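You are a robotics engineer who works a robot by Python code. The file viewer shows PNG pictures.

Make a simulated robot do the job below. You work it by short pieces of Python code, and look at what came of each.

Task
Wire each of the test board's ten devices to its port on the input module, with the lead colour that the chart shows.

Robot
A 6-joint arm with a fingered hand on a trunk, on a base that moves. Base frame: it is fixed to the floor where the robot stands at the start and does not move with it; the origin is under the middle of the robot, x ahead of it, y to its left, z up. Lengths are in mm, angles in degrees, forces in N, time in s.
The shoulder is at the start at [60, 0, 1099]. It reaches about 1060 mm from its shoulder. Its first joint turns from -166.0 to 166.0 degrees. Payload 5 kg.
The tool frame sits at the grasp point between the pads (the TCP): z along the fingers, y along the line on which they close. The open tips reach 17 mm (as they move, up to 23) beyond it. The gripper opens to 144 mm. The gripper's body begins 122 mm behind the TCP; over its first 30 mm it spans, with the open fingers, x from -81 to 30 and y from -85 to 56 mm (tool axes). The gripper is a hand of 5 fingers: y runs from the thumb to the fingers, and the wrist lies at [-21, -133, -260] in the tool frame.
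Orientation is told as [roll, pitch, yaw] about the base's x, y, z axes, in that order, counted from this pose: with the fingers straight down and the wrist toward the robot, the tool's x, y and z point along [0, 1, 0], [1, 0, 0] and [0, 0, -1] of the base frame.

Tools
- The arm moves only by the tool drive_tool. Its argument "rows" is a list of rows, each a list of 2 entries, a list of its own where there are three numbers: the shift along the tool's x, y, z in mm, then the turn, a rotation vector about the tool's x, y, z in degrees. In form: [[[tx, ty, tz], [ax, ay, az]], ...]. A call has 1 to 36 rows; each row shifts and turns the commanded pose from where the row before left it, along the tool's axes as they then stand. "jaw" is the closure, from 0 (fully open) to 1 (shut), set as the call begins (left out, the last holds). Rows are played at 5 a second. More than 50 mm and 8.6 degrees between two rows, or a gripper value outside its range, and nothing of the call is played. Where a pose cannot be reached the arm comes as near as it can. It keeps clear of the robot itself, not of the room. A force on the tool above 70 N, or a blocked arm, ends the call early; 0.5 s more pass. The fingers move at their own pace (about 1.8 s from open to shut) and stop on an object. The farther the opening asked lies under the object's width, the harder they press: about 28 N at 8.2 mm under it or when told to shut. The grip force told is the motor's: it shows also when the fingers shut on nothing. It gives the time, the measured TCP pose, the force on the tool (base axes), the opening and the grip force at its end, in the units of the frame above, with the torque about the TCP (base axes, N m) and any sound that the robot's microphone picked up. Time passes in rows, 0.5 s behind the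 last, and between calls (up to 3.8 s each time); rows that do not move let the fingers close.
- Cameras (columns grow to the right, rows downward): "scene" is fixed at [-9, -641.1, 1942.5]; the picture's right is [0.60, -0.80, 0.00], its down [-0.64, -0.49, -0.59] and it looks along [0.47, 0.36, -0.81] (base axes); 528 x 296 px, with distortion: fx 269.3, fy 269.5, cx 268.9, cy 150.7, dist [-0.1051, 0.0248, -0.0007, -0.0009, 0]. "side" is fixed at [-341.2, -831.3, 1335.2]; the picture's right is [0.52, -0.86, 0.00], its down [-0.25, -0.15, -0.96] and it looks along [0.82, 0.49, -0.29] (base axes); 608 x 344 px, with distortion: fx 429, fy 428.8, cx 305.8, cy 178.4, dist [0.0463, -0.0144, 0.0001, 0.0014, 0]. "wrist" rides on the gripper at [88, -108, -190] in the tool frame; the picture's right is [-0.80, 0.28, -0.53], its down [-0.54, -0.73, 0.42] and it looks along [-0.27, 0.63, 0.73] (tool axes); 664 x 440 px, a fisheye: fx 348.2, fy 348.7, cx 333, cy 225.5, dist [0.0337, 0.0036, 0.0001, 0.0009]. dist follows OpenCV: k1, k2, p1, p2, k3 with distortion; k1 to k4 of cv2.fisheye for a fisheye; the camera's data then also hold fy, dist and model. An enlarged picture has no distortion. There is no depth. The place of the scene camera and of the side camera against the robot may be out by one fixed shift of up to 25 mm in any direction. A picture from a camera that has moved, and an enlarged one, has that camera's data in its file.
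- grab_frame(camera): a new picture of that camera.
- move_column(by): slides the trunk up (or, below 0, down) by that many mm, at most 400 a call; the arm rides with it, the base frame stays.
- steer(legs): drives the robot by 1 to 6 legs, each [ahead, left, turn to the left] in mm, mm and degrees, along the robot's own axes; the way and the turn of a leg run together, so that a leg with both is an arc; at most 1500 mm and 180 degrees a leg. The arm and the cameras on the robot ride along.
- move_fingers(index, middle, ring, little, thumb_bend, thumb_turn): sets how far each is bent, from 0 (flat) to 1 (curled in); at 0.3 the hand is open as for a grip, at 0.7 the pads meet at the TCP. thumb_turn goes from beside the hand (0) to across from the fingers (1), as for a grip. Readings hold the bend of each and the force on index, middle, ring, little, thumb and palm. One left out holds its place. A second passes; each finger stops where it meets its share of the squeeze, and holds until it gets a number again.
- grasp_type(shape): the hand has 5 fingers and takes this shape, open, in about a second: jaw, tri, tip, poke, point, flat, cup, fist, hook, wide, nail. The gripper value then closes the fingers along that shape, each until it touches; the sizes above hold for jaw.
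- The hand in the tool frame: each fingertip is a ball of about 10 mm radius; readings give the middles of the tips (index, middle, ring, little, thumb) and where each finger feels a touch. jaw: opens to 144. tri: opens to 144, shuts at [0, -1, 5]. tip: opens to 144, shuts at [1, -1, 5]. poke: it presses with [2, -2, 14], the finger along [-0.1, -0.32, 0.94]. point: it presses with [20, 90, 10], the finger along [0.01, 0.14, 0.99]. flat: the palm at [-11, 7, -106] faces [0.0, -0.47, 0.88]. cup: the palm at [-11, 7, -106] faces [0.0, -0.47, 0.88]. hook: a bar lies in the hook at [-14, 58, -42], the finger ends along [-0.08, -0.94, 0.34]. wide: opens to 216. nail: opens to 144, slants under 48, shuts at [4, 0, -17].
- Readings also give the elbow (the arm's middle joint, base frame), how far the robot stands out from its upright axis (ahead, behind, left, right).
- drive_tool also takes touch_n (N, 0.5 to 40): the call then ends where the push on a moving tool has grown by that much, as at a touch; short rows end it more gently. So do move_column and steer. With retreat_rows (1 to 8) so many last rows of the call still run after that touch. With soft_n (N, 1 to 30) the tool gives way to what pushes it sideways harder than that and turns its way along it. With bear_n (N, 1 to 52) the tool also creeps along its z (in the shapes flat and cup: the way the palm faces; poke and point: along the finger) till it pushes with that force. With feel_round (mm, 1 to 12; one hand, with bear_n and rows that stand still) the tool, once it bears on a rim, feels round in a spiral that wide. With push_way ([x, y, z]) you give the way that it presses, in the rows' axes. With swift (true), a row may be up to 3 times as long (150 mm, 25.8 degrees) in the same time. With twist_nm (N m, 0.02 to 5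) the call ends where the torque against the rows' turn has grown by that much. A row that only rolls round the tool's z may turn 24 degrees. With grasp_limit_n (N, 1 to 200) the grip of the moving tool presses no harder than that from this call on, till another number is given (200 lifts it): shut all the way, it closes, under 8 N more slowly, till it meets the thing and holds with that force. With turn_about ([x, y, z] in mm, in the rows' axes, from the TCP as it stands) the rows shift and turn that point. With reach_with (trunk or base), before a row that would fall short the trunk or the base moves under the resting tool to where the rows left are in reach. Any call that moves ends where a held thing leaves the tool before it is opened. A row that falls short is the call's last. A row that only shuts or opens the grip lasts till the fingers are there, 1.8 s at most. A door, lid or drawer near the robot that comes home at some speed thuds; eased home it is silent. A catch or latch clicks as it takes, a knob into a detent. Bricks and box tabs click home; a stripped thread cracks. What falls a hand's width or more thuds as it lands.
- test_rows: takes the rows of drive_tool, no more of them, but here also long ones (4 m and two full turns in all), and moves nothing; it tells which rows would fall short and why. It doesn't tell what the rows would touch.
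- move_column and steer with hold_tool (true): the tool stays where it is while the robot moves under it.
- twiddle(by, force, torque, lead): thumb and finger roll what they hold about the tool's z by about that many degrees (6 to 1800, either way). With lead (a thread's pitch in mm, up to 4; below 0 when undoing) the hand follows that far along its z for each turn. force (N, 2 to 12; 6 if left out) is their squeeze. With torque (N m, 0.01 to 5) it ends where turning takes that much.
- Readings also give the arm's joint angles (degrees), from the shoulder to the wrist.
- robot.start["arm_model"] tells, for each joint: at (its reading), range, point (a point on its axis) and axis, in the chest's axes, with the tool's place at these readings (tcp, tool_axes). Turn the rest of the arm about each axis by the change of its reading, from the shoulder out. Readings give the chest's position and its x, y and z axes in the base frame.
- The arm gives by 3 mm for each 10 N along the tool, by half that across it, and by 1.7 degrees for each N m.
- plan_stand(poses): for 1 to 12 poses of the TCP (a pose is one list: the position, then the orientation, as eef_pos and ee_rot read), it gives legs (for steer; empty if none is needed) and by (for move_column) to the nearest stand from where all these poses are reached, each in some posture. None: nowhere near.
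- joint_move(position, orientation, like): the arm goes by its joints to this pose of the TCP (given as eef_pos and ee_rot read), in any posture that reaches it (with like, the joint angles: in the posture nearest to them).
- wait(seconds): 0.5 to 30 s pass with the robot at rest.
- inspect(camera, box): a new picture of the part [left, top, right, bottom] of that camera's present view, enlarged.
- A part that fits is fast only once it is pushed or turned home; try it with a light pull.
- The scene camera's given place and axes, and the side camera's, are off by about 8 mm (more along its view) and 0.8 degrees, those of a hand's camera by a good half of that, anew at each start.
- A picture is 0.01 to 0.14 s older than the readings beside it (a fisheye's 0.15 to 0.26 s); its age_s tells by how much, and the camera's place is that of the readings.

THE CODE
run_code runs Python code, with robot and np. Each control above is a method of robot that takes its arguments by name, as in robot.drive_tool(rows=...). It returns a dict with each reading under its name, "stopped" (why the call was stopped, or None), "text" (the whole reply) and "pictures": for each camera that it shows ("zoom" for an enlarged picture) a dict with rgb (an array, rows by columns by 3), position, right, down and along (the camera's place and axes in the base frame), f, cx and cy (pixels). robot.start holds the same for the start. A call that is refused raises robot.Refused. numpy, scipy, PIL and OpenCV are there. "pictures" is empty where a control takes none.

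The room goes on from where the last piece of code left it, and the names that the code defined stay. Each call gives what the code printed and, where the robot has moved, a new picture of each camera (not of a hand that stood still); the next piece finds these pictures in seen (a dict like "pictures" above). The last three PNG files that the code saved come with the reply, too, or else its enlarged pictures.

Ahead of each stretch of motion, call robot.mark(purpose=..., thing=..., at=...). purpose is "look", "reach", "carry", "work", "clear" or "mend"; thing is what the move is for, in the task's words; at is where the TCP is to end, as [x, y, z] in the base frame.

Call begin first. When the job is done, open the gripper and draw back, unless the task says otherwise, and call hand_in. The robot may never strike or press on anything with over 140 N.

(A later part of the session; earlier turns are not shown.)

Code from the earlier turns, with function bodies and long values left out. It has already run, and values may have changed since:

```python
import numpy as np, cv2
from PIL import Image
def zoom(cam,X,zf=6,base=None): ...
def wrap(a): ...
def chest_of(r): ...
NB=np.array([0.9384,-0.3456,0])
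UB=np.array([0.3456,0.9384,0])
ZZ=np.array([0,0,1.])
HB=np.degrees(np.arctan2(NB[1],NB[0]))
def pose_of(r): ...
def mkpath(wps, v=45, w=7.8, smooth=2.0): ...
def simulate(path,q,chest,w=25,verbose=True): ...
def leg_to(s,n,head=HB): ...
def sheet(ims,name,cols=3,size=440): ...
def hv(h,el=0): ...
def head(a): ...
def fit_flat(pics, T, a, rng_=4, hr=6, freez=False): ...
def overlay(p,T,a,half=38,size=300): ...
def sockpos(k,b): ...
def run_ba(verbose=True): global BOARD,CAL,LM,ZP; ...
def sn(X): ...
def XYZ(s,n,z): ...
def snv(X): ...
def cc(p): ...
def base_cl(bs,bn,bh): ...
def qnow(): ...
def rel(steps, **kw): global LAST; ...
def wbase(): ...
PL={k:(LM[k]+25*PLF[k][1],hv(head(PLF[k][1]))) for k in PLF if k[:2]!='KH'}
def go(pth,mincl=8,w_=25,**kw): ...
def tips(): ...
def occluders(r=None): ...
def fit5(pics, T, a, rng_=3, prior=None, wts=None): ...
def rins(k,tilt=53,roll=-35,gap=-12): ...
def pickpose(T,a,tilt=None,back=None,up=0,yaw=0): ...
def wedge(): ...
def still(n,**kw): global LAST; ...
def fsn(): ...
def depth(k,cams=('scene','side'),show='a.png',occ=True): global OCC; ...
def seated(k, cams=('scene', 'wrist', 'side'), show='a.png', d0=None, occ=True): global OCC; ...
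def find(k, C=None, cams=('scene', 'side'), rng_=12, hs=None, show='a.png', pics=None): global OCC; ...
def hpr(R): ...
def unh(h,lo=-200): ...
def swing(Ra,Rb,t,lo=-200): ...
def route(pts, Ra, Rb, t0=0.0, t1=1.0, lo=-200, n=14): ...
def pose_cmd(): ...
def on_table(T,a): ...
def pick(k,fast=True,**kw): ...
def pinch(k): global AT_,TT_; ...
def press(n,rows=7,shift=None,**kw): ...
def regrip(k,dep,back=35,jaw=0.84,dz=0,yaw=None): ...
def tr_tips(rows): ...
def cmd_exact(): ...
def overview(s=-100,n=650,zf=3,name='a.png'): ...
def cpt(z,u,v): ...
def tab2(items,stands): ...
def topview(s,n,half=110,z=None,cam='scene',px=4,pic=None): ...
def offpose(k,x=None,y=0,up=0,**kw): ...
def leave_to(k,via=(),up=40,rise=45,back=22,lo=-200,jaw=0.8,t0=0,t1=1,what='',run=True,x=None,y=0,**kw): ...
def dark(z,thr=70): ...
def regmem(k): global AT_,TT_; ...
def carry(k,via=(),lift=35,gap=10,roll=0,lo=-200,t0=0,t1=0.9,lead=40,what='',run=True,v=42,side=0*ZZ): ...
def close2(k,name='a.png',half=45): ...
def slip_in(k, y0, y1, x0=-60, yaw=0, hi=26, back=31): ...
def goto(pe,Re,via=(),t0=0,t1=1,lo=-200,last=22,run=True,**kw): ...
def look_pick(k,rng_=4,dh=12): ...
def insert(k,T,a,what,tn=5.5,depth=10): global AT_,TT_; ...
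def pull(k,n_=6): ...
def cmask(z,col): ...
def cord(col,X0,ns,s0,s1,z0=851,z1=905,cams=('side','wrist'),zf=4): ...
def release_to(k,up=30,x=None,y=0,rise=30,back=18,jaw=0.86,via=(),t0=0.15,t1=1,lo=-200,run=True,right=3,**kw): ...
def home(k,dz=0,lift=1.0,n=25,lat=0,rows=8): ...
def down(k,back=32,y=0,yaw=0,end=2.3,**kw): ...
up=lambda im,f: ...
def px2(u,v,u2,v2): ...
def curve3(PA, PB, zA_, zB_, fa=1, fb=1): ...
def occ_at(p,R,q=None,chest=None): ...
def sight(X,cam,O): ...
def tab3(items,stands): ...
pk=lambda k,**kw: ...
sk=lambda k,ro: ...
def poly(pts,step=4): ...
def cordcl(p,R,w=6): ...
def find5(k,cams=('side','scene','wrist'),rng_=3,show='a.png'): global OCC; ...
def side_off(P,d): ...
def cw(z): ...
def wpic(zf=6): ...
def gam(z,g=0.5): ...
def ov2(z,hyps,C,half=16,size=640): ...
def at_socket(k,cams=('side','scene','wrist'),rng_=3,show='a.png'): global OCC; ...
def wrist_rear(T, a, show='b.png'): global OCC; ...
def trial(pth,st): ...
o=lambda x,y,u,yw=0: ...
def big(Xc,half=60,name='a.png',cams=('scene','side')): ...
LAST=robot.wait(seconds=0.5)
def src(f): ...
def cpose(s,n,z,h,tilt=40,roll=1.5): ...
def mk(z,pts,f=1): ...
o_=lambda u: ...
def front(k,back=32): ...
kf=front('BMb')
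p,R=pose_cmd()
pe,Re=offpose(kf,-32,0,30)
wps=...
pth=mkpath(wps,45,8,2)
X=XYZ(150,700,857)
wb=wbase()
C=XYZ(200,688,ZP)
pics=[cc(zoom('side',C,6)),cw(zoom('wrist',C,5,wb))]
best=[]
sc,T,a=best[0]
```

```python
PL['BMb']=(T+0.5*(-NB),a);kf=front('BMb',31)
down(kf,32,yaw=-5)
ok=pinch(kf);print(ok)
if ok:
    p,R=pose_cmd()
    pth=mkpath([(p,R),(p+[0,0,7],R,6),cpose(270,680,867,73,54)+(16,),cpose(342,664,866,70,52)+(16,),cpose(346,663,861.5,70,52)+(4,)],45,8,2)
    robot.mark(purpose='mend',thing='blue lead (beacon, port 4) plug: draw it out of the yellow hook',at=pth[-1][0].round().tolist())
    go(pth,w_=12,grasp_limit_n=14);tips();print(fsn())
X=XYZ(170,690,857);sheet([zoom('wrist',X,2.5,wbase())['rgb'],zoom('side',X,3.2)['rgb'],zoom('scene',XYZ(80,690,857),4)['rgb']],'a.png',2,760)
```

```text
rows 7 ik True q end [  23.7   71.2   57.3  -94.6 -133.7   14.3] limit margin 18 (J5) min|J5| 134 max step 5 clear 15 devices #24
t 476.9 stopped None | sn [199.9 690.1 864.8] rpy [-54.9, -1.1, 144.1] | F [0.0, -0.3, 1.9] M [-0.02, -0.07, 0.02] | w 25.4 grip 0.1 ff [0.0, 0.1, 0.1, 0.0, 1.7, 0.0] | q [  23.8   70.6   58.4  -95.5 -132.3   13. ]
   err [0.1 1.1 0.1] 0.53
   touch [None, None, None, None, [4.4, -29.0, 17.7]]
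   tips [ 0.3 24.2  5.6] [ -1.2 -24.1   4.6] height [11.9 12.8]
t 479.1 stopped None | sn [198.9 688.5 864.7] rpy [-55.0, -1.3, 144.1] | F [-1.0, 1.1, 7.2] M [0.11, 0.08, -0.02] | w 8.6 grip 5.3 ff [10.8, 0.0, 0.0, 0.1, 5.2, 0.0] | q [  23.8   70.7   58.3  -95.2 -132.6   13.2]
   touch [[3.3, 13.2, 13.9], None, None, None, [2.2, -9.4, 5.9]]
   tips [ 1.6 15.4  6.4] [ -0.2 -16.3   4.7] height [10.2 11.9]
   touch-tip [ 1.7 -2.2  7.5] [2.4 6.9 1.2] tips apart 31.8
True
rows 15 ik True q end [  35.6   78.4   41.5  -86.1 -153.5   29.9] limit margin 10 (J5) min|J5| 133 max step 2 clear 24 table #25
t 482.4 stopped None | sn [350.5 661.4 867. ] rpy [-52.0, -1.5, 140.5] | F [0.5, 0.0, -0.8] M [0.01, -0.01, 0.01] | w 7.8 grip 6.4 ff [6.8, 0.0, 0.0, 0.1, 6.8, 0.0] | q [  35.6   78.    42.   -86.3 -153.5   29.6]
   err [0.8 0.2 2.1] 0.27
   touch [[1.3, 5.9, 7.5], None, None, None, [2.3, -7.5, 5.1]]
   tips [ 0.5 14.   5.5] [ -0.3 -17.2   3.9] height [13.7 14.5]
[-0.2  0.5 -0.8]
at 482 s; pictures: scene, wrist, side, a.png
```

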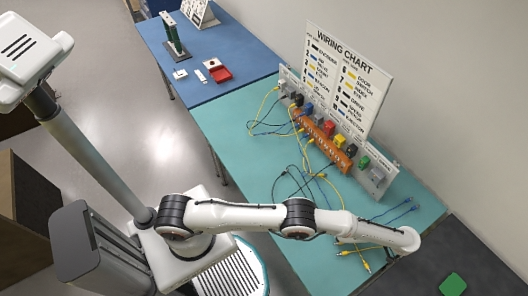

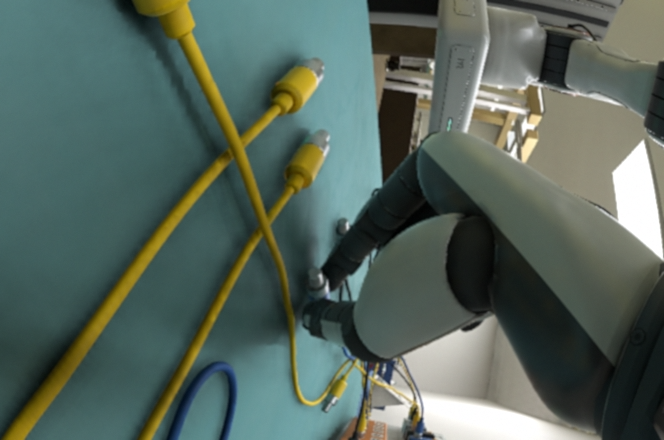

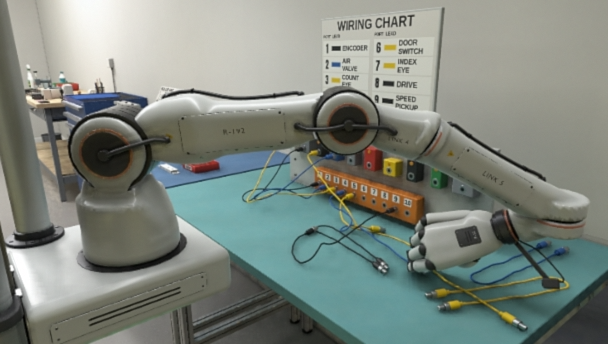

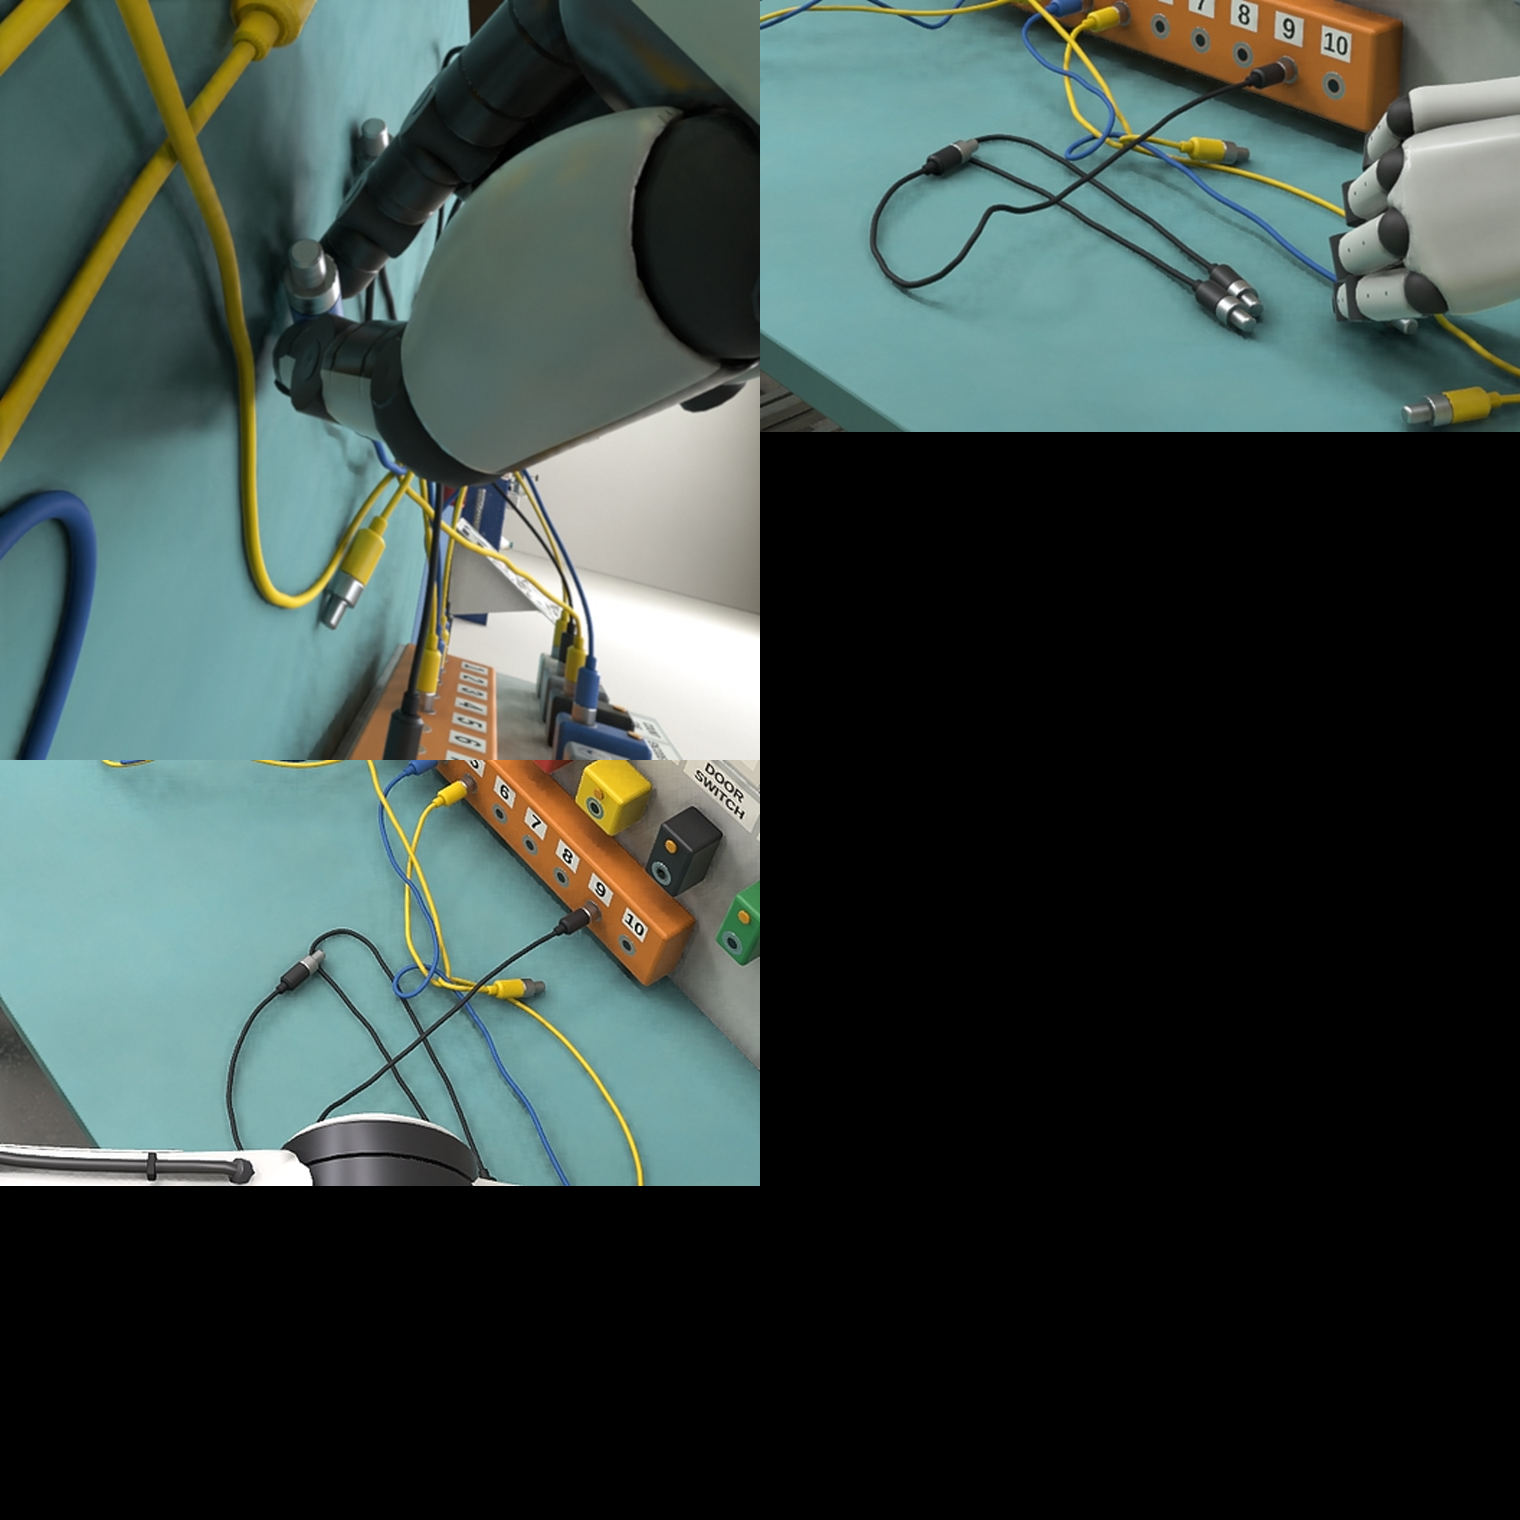

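```python
find('YXa',C=XYZ(152,742,ZP),cams=('scene','side'),hs=range(-60,-10,6),rng_=12,show=None)
find5('YXa',cams=('side','scene'),rng_=4,show='b.png')
cr=big(XYZ(125,715,865),65,'a.png')
im,tpx=topview(130,725,90,px=5);Image.fromarray(im).save('c.png')
```

```text
YXa tip [158.7 772.9 857.4] heading -27.7 score 0.52
  YXa [156.8 771.6 853.6] heading -16.6 pitch -17.6 [0.73, 0.74] body [148.1 742.4 863.3]
at 483 s; pictures: b.png, a.png, c.png
```

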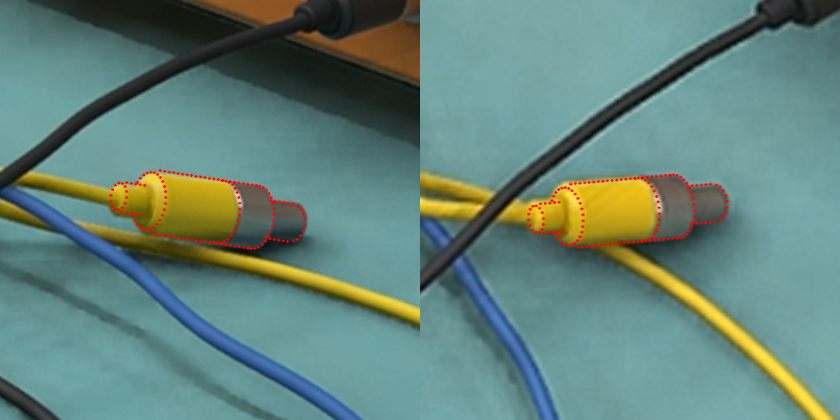

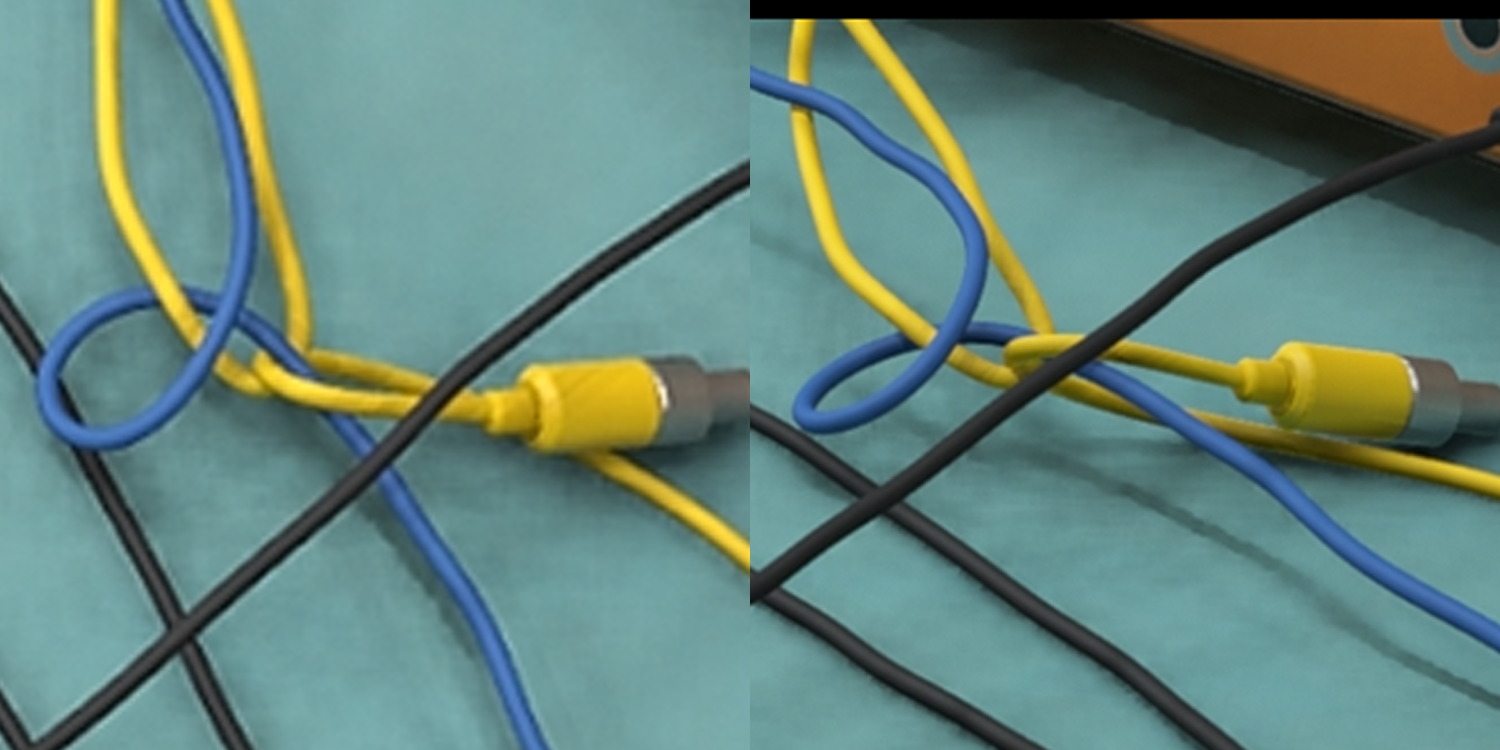

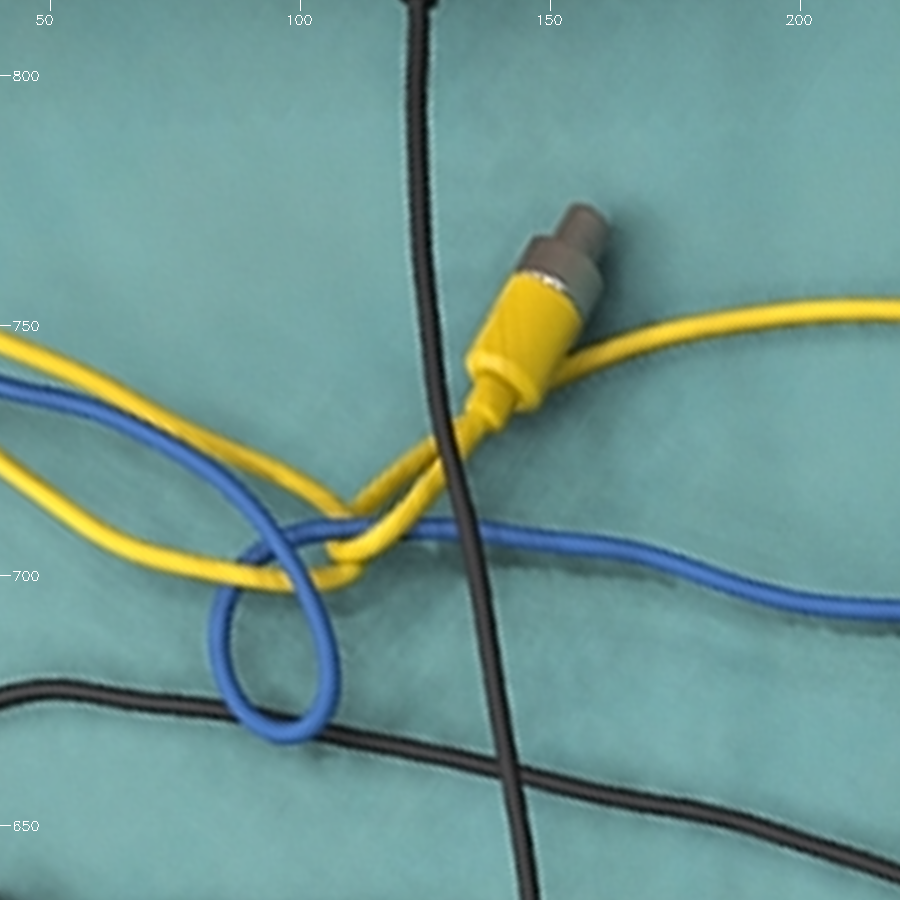

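```python
T,a=PL['YXa'];Cb=snv(T-32*a);Cb=Cb[0] if np.ndim(Cb)>1 else Cb;print(Cb)
PL['BMb']=(XYZ(377,653,ZP),hv(HB-108))
p,R=pose_cmd();pe,Re=cpose(Cb[0]-2,Cb[1]-6,915,-17,38)
tab3([('pick',cpose(Cb[0],Cb[1],863,-17,38),T),('park',cpose(86,720,863,-10,38),T),sk('P6',10) if False else ('P6',rins('P6',55,10),sockpos('P6',BOARD))],[(151,72,1176)])
wps=[(p,R),(p+[0,0,-2],R,1),(p+[0,0,3],R,4),(p+[0,0,45],R,16)]+route([p+[0,0,45],XYZ(270,670,950),pe+[0,0,22]],R,Re,0.0,0.95)[1:]+[(pe,Re,15)]
pth=mkpath(wps,45,8,2);simulate(pth,qnow(),chest_of(LAST),12);print(len(pth))
```

```text
[143.8 744.6 857.4]
(151, 72, 1176) pick[120|-53 -44 -11] c45 v36/124 park[123|-53 -46 -13] c45 v63/148 P6[111|-41 -65 -20] c31 v50/37
rows 21 ik True q end [ 10.4  27.4 123.2 -60.5 -41.8  -4.5] limit margin 7 (J5) min|J5| 42 max step 14 clear 34 table #12
22
at 483 s; pictures: none, as the robot has not moved
```

```python
PL['YXa']=(XYZ(156.8,771.6,853.6),hv(HB-16.6,-17.6))
p,R=pose_cmd();pe,Re=cpose(145,736,918,-17,38)
wps=[(p,R),(p+[0,0,-2],R,1),(p+[0,0,3],R,4),(p+[0,0,45]-12*NB,R,16)]+route([p+[0,0,45]-12*NB,XYZ(270,670,950),pe+[0,0,22]],R,Re,0.0,0.95)[1:]+[(pe,Re,15)]
pth=mkpath(wps,45,8,2)
robot.mark(purpose='mend',thing='yellow lead plug at the hook: move it out from under the black cord',at=cpose(148,742,863,-17,38)[0].round().tolist())
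go(pth,w_=14,jaw=0.84)
PL['YXa']=find5('YXa',rng_=5,show='b.png')
X=XYZ(140,725,865);wb=wbase();zw=cw(zoom('wrist',X,3.5,wb));zs=cc(zoom('side',X,6));zc=cc(zoom('scene',X,6))
sheet([zw['rgb'],zs['rgb'],zc['rgb']],'a.png',2,800)
```

```text
rows 21 ik True q end [ 10.9  26.8 123.6 -61.2 -41.9  -4. ] limit margin 10 (J5) min|J5| 42 max step 12 clear 34 table #12
t 488.8 stopped None | sn [141.6 734.5 921.8] rpy [-38.1, -1.4, 53.2] | F [0.2, -0.6, 0.1] M [0.01, 0.01, 0.02] | w 22.7 grip 0.1 ff [0.0, 0.1, 0.0, 0.1, 0.0, 0.0] | q [ 10.9  27.  123.5 -60.9 -42.   -4.4]
   err [-2.1  1.4 -0.5] 0.15
  YXa [153.4 772.  854.4] heading -14.9 pitch -16.5 [0.73, 0.39, 0.62] body [145.5 742.3 863.5]
at 489 s; pictures: scene, wrist, side, b.png, a.png
```

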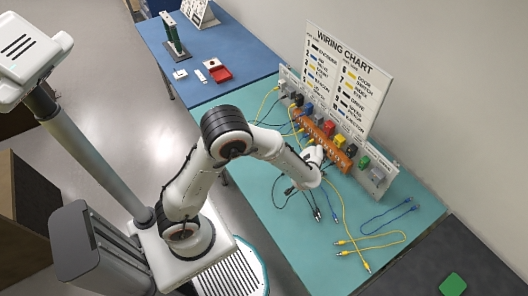

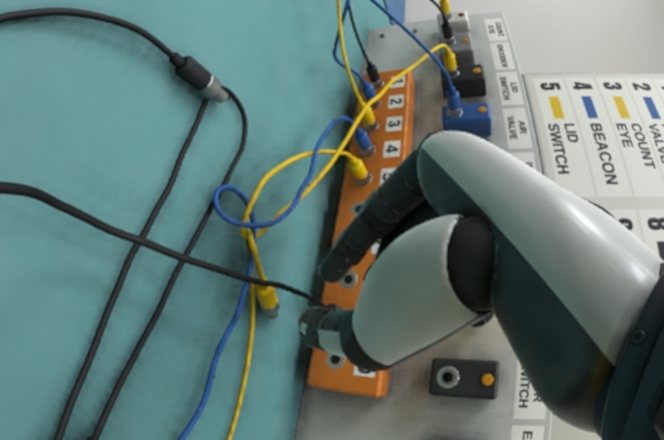

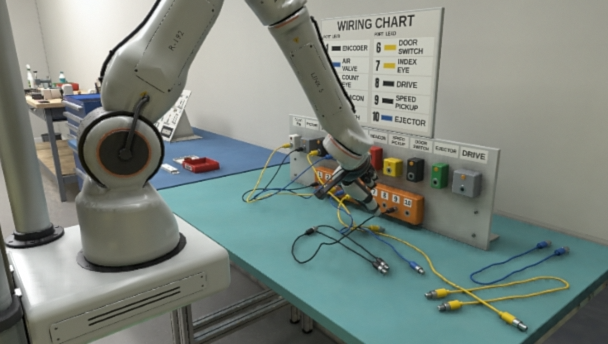

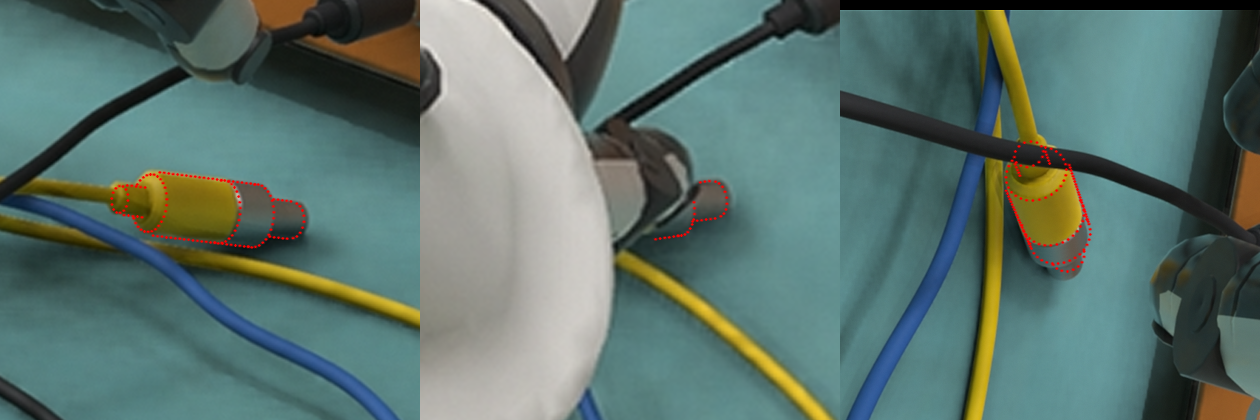

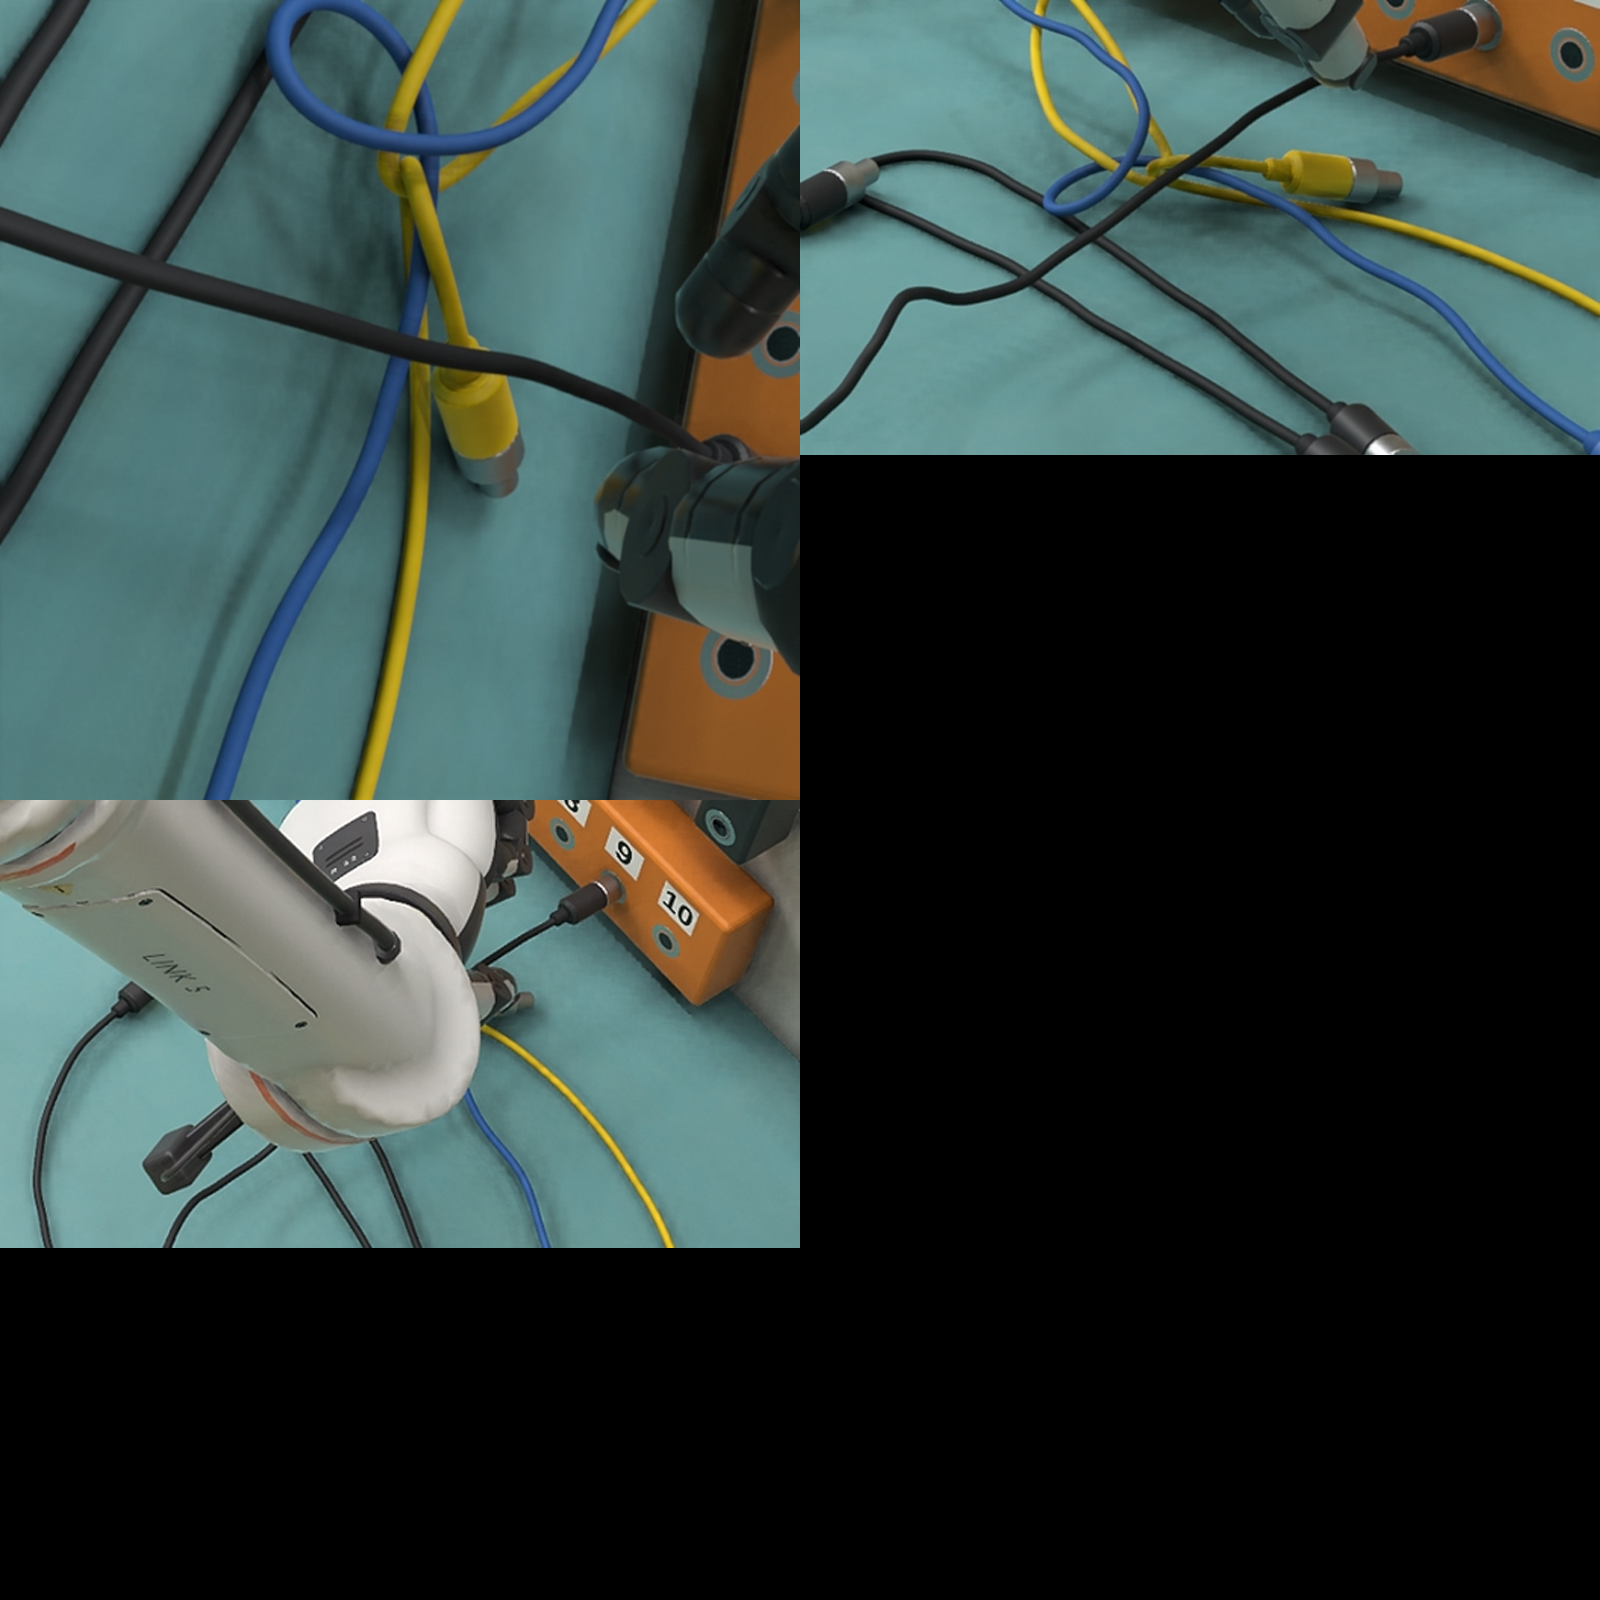

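```python
fw=800/zw['rgb'].shape[1];fs=800/zs['rgb'].shape[1]
sub=lambda L:[(u-800,v) for u,v in L]
print('KA');curve3([(690,432),(610,395),(525,366),(450,353),(350,325),(250,296),(150,268)],sub([(1400,50),(1320,82),(1255,116),(1210,150),(1160,185),(1110,222),(1060,255),(1020,281)]),zw,zs,fw,fs)
print('blue');curve3([(428,230),(415,300),(395,380),(375,450),(350,505),(310,570),(270,640)],sub([(1190,166),(1230,180),(1270,198),(1305,220),(1345,252),(1390,280),(1440,303),(1480,350),(1530,400)]),zw,zs,fw,fs)
print('long');curve3([(408,215),(423,330),(423,400),(420,480),(412,560),(400,640)],sub([(1165,185),(1210,194),(1250,200),(1330,212),(1380,222),(1450,243),(1520,272),(1590,305)]),zw,zs,fw,fs)
print('blue P4');curve3([(610,30),(560,100),(480,140),(400,140),(320,115),(280,50)],sub([(1010,5),(1050,25),(1090,50),(1125,75),(1142,110),(1135,150),(1115,185),(1080,207),(1050,207)]),zw,zs,fw,fs)
print('YM D3');curve3([(640,10),(570,70),(510,120),(460,175)],sub([(1085,5),(1110,50),(1135,90),(1155,130),(1168,155)]),zw,zs,fw,fs)
```

```text
KA
[137. 788. 894.] 0.0 | [140. 746. 894.] 0.1 | [144. 714. 893.] 0.1 | [148. 693. 891.] 0.0 | [151. 671. 887.] 0.0 | [153. 653. 884.] 0.1 | [155. 637. 882.] 0.0 | 
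blue
[120. 709. 867.] 0.0 | [133. 713. 866.] 0.0 | [147. 718. 862.] 0.0 | [150. 781. 813.] 0.0 | [165. 766. 822.] 0.0 | [183. 732. 844.] 0.0 | [197. 705. 861.] 0.0 | 
long
[112. 721. 852.] 0.0 | [130. 742. 848.] 0.0 | [144. 747. 849.] 0.0 | [160. 752. 849.] 0.0 | [176. 759. 848.] 0.0 | [192. 765. 845.] 0.0 | 
blue P4
[ 94. 680. 914.] 1.7 | [120. 658. 924.] 0.3 | [165. 581. 970.] 0.0 | [112. 686. 874.] 0.1 | [113. 673. 866.] 0.0 | [104. 666. 860.] 0.1 | 
YM D3
[ 70. 712. 902.] 0.0 | [ 83. 714. 888.] 0.0 | [ 95. 712. 878.] 0.0 | [113. 698. 880.] 0.0 |
at 489 s; pictures: none, as the robot has not moved
```

```python
T,a=PL['YXa'];B=T-35*a;b=snv(B);b=b[0] if np.ndim(b)>1 else b;print(b)
p,R=pose_cmd();c=lambda s,n,z:cpose(s,n,z,-16,38)
wps=[(p,R),c(104,731,912)+(14,),c(104,733,886)+(9,),c(141,727,886)+(8,),c(b[0]+1,b[1]-3,872)+(6,),c(b[0]+0.5,b[1],b[2]+1)+(3,)]
robot.mark(purpose='reach',thing='yellow lead plug at the hook',at=wps[-1][0].round().tolist())
go(mkpath(wps,45,8,1.2),touch_n=4,jaw=0.85);tips()
find5('YXa',rng_=5,show='b.png')
X=XYZ(150,730,868);wb=wbase();sheet([zoom('wrist',X,3.5,wb)['rgb'],zoom('side',X,6)['rgb']],'a.png',2,800)
```

```text
[144.7 739.5 864.3]
rows 18 ik True q end [ 11.3  34.9 121.2 -55.  -45.1 -11.5] limit margin 22 (J3) min|J5| 41 max step 2 clear 48 table #12
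t 494.2 stopped None | sn [145.4 735.1 869.9] rpy [-38.1, -1.3, 54.2] | F [0.4, -0.2, -0.3] M [0.03, 0.03, 0.01] | w 20.8 grip 0.2 ff [0.0, 0.1, 0.0, 0.1, 0.0, 0.0] | q [ 11.4  34.9 121.2 -55.  -44.8 -11.6]
   err [ 1.3 -1.6  0.3] 0.23
   tips [ 1.4 21.1  6.5] [  0.3 -22.3   3.2] height [14.5 16.8]
  YXa [151.  775.7 848.4] heading -15.8 pitch -13.3 [0.34, 0.57, 0.82] body [142.5 745.7 855.8]
at 498 s; pictures: scene, wrist, side, b.png, a.png
```

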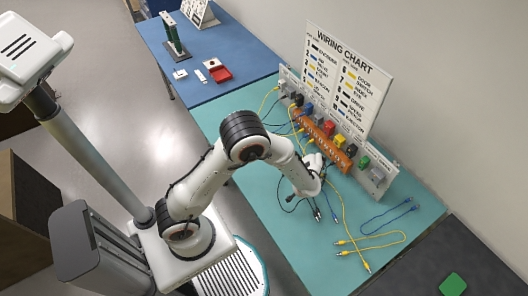

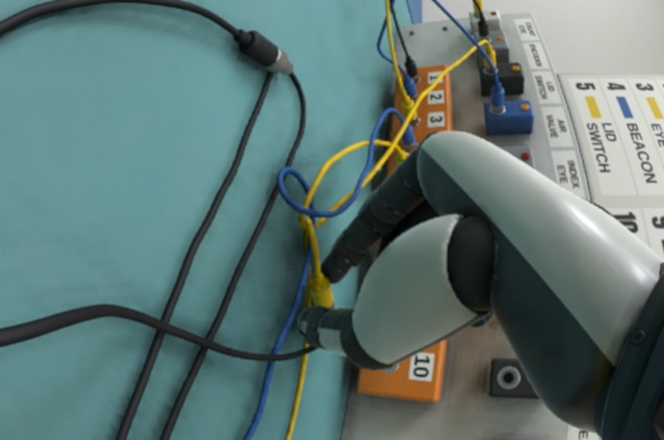

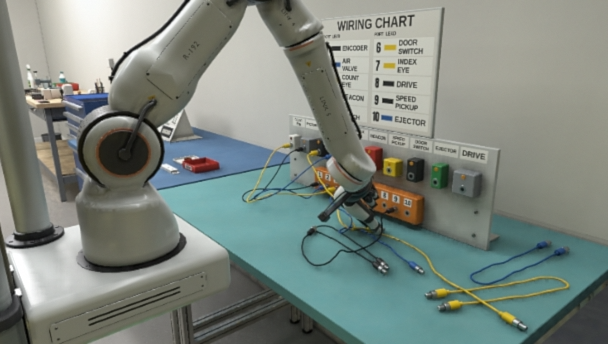

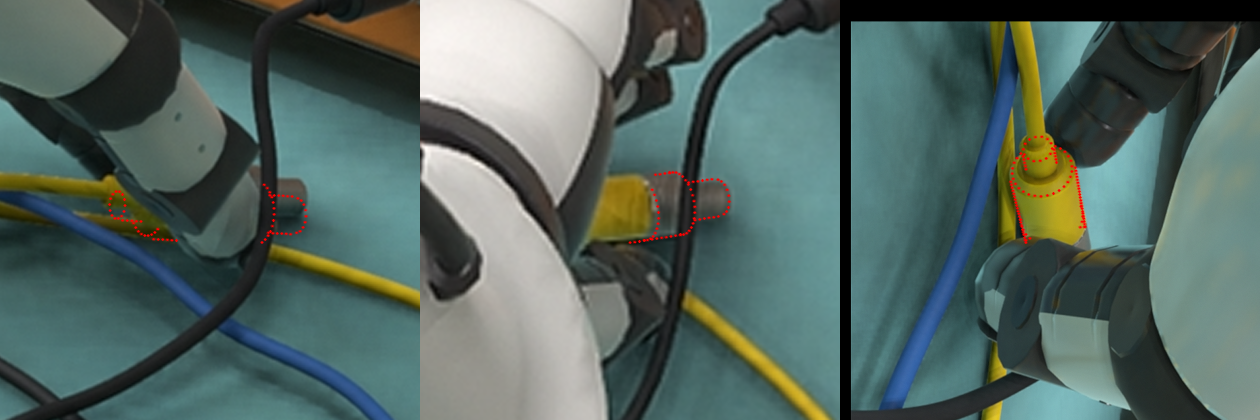

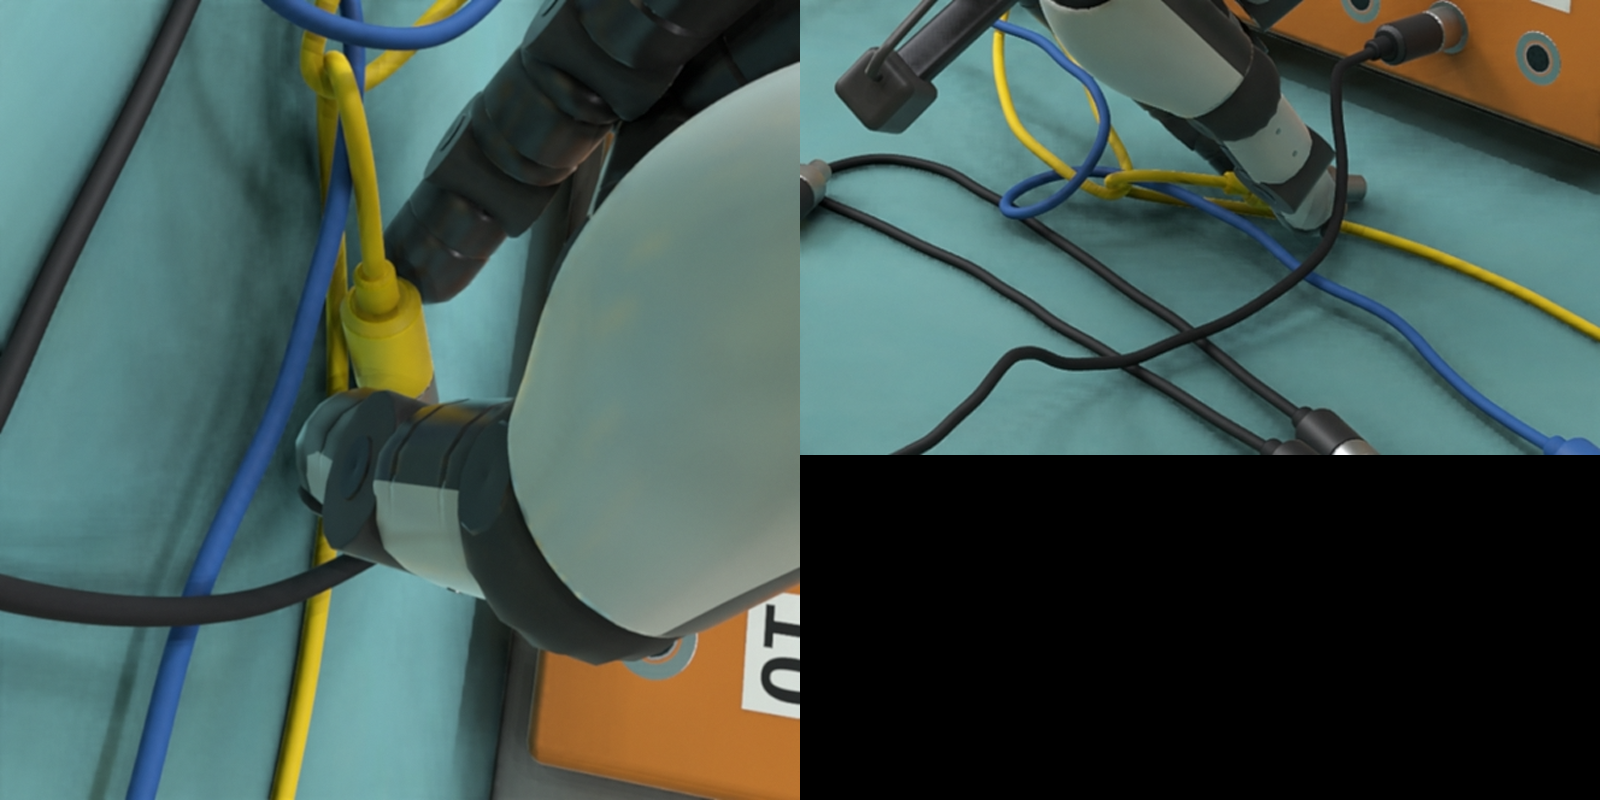

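```python
T,a=PL['YXa'];OCC=occluders();wb=wbase();pics=[cc(zoom('side',T-25*a,6)),cc(zoom('scene',T-25*a,6)),cw(zoom('wrist',T-25*a,5,wb))]
sheet([overlay(z,T,a,45,500) for z in pics],'b.png',3,500)
p,R=pose_of(LAST);f=np.array(LAST['fingertips'])[[0,4]]@R.T+p
lat=np.cross(hv(head(a)),ZZ);upv=np.cross(lat,a)
print([( round((T-x)@a,1),round((x-T)@lat,1),round((x-T)@upv,1)) for x in f])
```

```text
[(np.float64(35.8), np.float64(-19.4), np.float64(-0.1)), (np.float64(38.4), np.float64(24.0), np.float64(1.5))]
at 498 s; pictures: b.png
```

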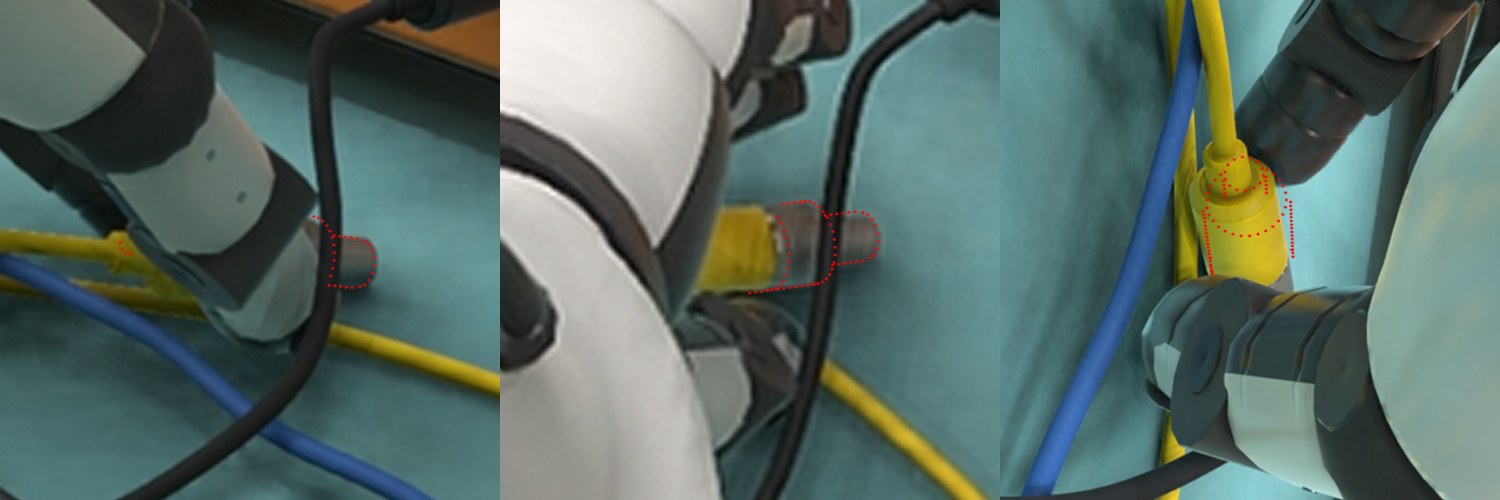

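```python
rel([1.2*UB+1.0*NB-1.3*ZZ]*2,touch_n=3);tips()
still(5,jaw=1.0,grasp_limit_n=6);tips();wedge();print(fsn())
p,R=pose_of(LAST);f=np.array(LAST['fingertips']);mid=p+R@((f[0]+f[4])/2)
a=hv(HB-16,-13);T=mid+34*a-1*ZZ
OCC=occluders();wb=wbase();pics=[cc(zoom('side',T-25*a,6)),cc(zoom('scene',T-25*a,6)),cw(zoom('wrist',T-25*a,5,wb))]
T,a,s_,n_=fit5(pics,T,a,3);print(sn(T),wrap(head(a)-HB),np.degrees(np.arcsin(a[2])),s_)
sheet([overlay(z,T,a,45,500) for z in pics],'b.png',3,500)
lat=np.cross(hv(head(a)),ZZ);upv=np.cross(lat,a);print([( round((T-x)@a,1),round((x-T)@lat,1),round((x-T)@upv,1)) for x in f[[0,4]]@R.T+p])
```

```text
t 498.8 stopped None | sn [144.1 739.7 865.6] rpy [-38.0, -1.2, 54.1] | F [0.1, 0.6, 1.6] M [-0.05, 0.0, -0.01] | w 20.8 grip 0.1 ff [0.0, 0.1, 0.1, 0.0, 1.5, 0.0] | q [ 11.1  35.4 120.8 -54.6 -44.7 -11.9]
   touch [None, None, None, None, [4.8, -26.3, 18.0]]
   tips [ 1.4 21.1  6.5] [  0.3 -22.3   3.2] height [10.2 12.6]
t 500.5 stopped None | sn [143.8 739.7 865.8] rpy [-38.1, -1.3, 54.2] | F [-0.2, 1.0, 1.9] M [0.02, -0.01, -0.02] | w 5.7 grip 6.2 ff [9.4, 0.0, 0.1, 0.0, 7.3, 0.1] | q [ 11.1  35.4 120.8 -54.6 -44.9 -11.9]
   touch [[2.2, 8.1, 8.8], None, None, None, [-0.6, -8.8, 6.0]]
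   tips [ 0.2 13.3  6.6] [ -0.6 -17.9   5.2] height [10.9 11.8]
   touch-tip [ 2.  -5.2  2.2] [0.  9.1 0.8] tips apart 31.2
[-0.9 -0.5  1.9]
[155.6 771.1 854.7] -16.794351694908812 -11.623296061482547 [0.53, 0.53, 0.77]
[(np.float64(30.3), np.float64(-15.8), np.float64(-0.0)), (np.float64(30.3), np.float64(15.5), np.float64(0.9))]
at 500 s; pictures: scene, wrist, side, b.png
```

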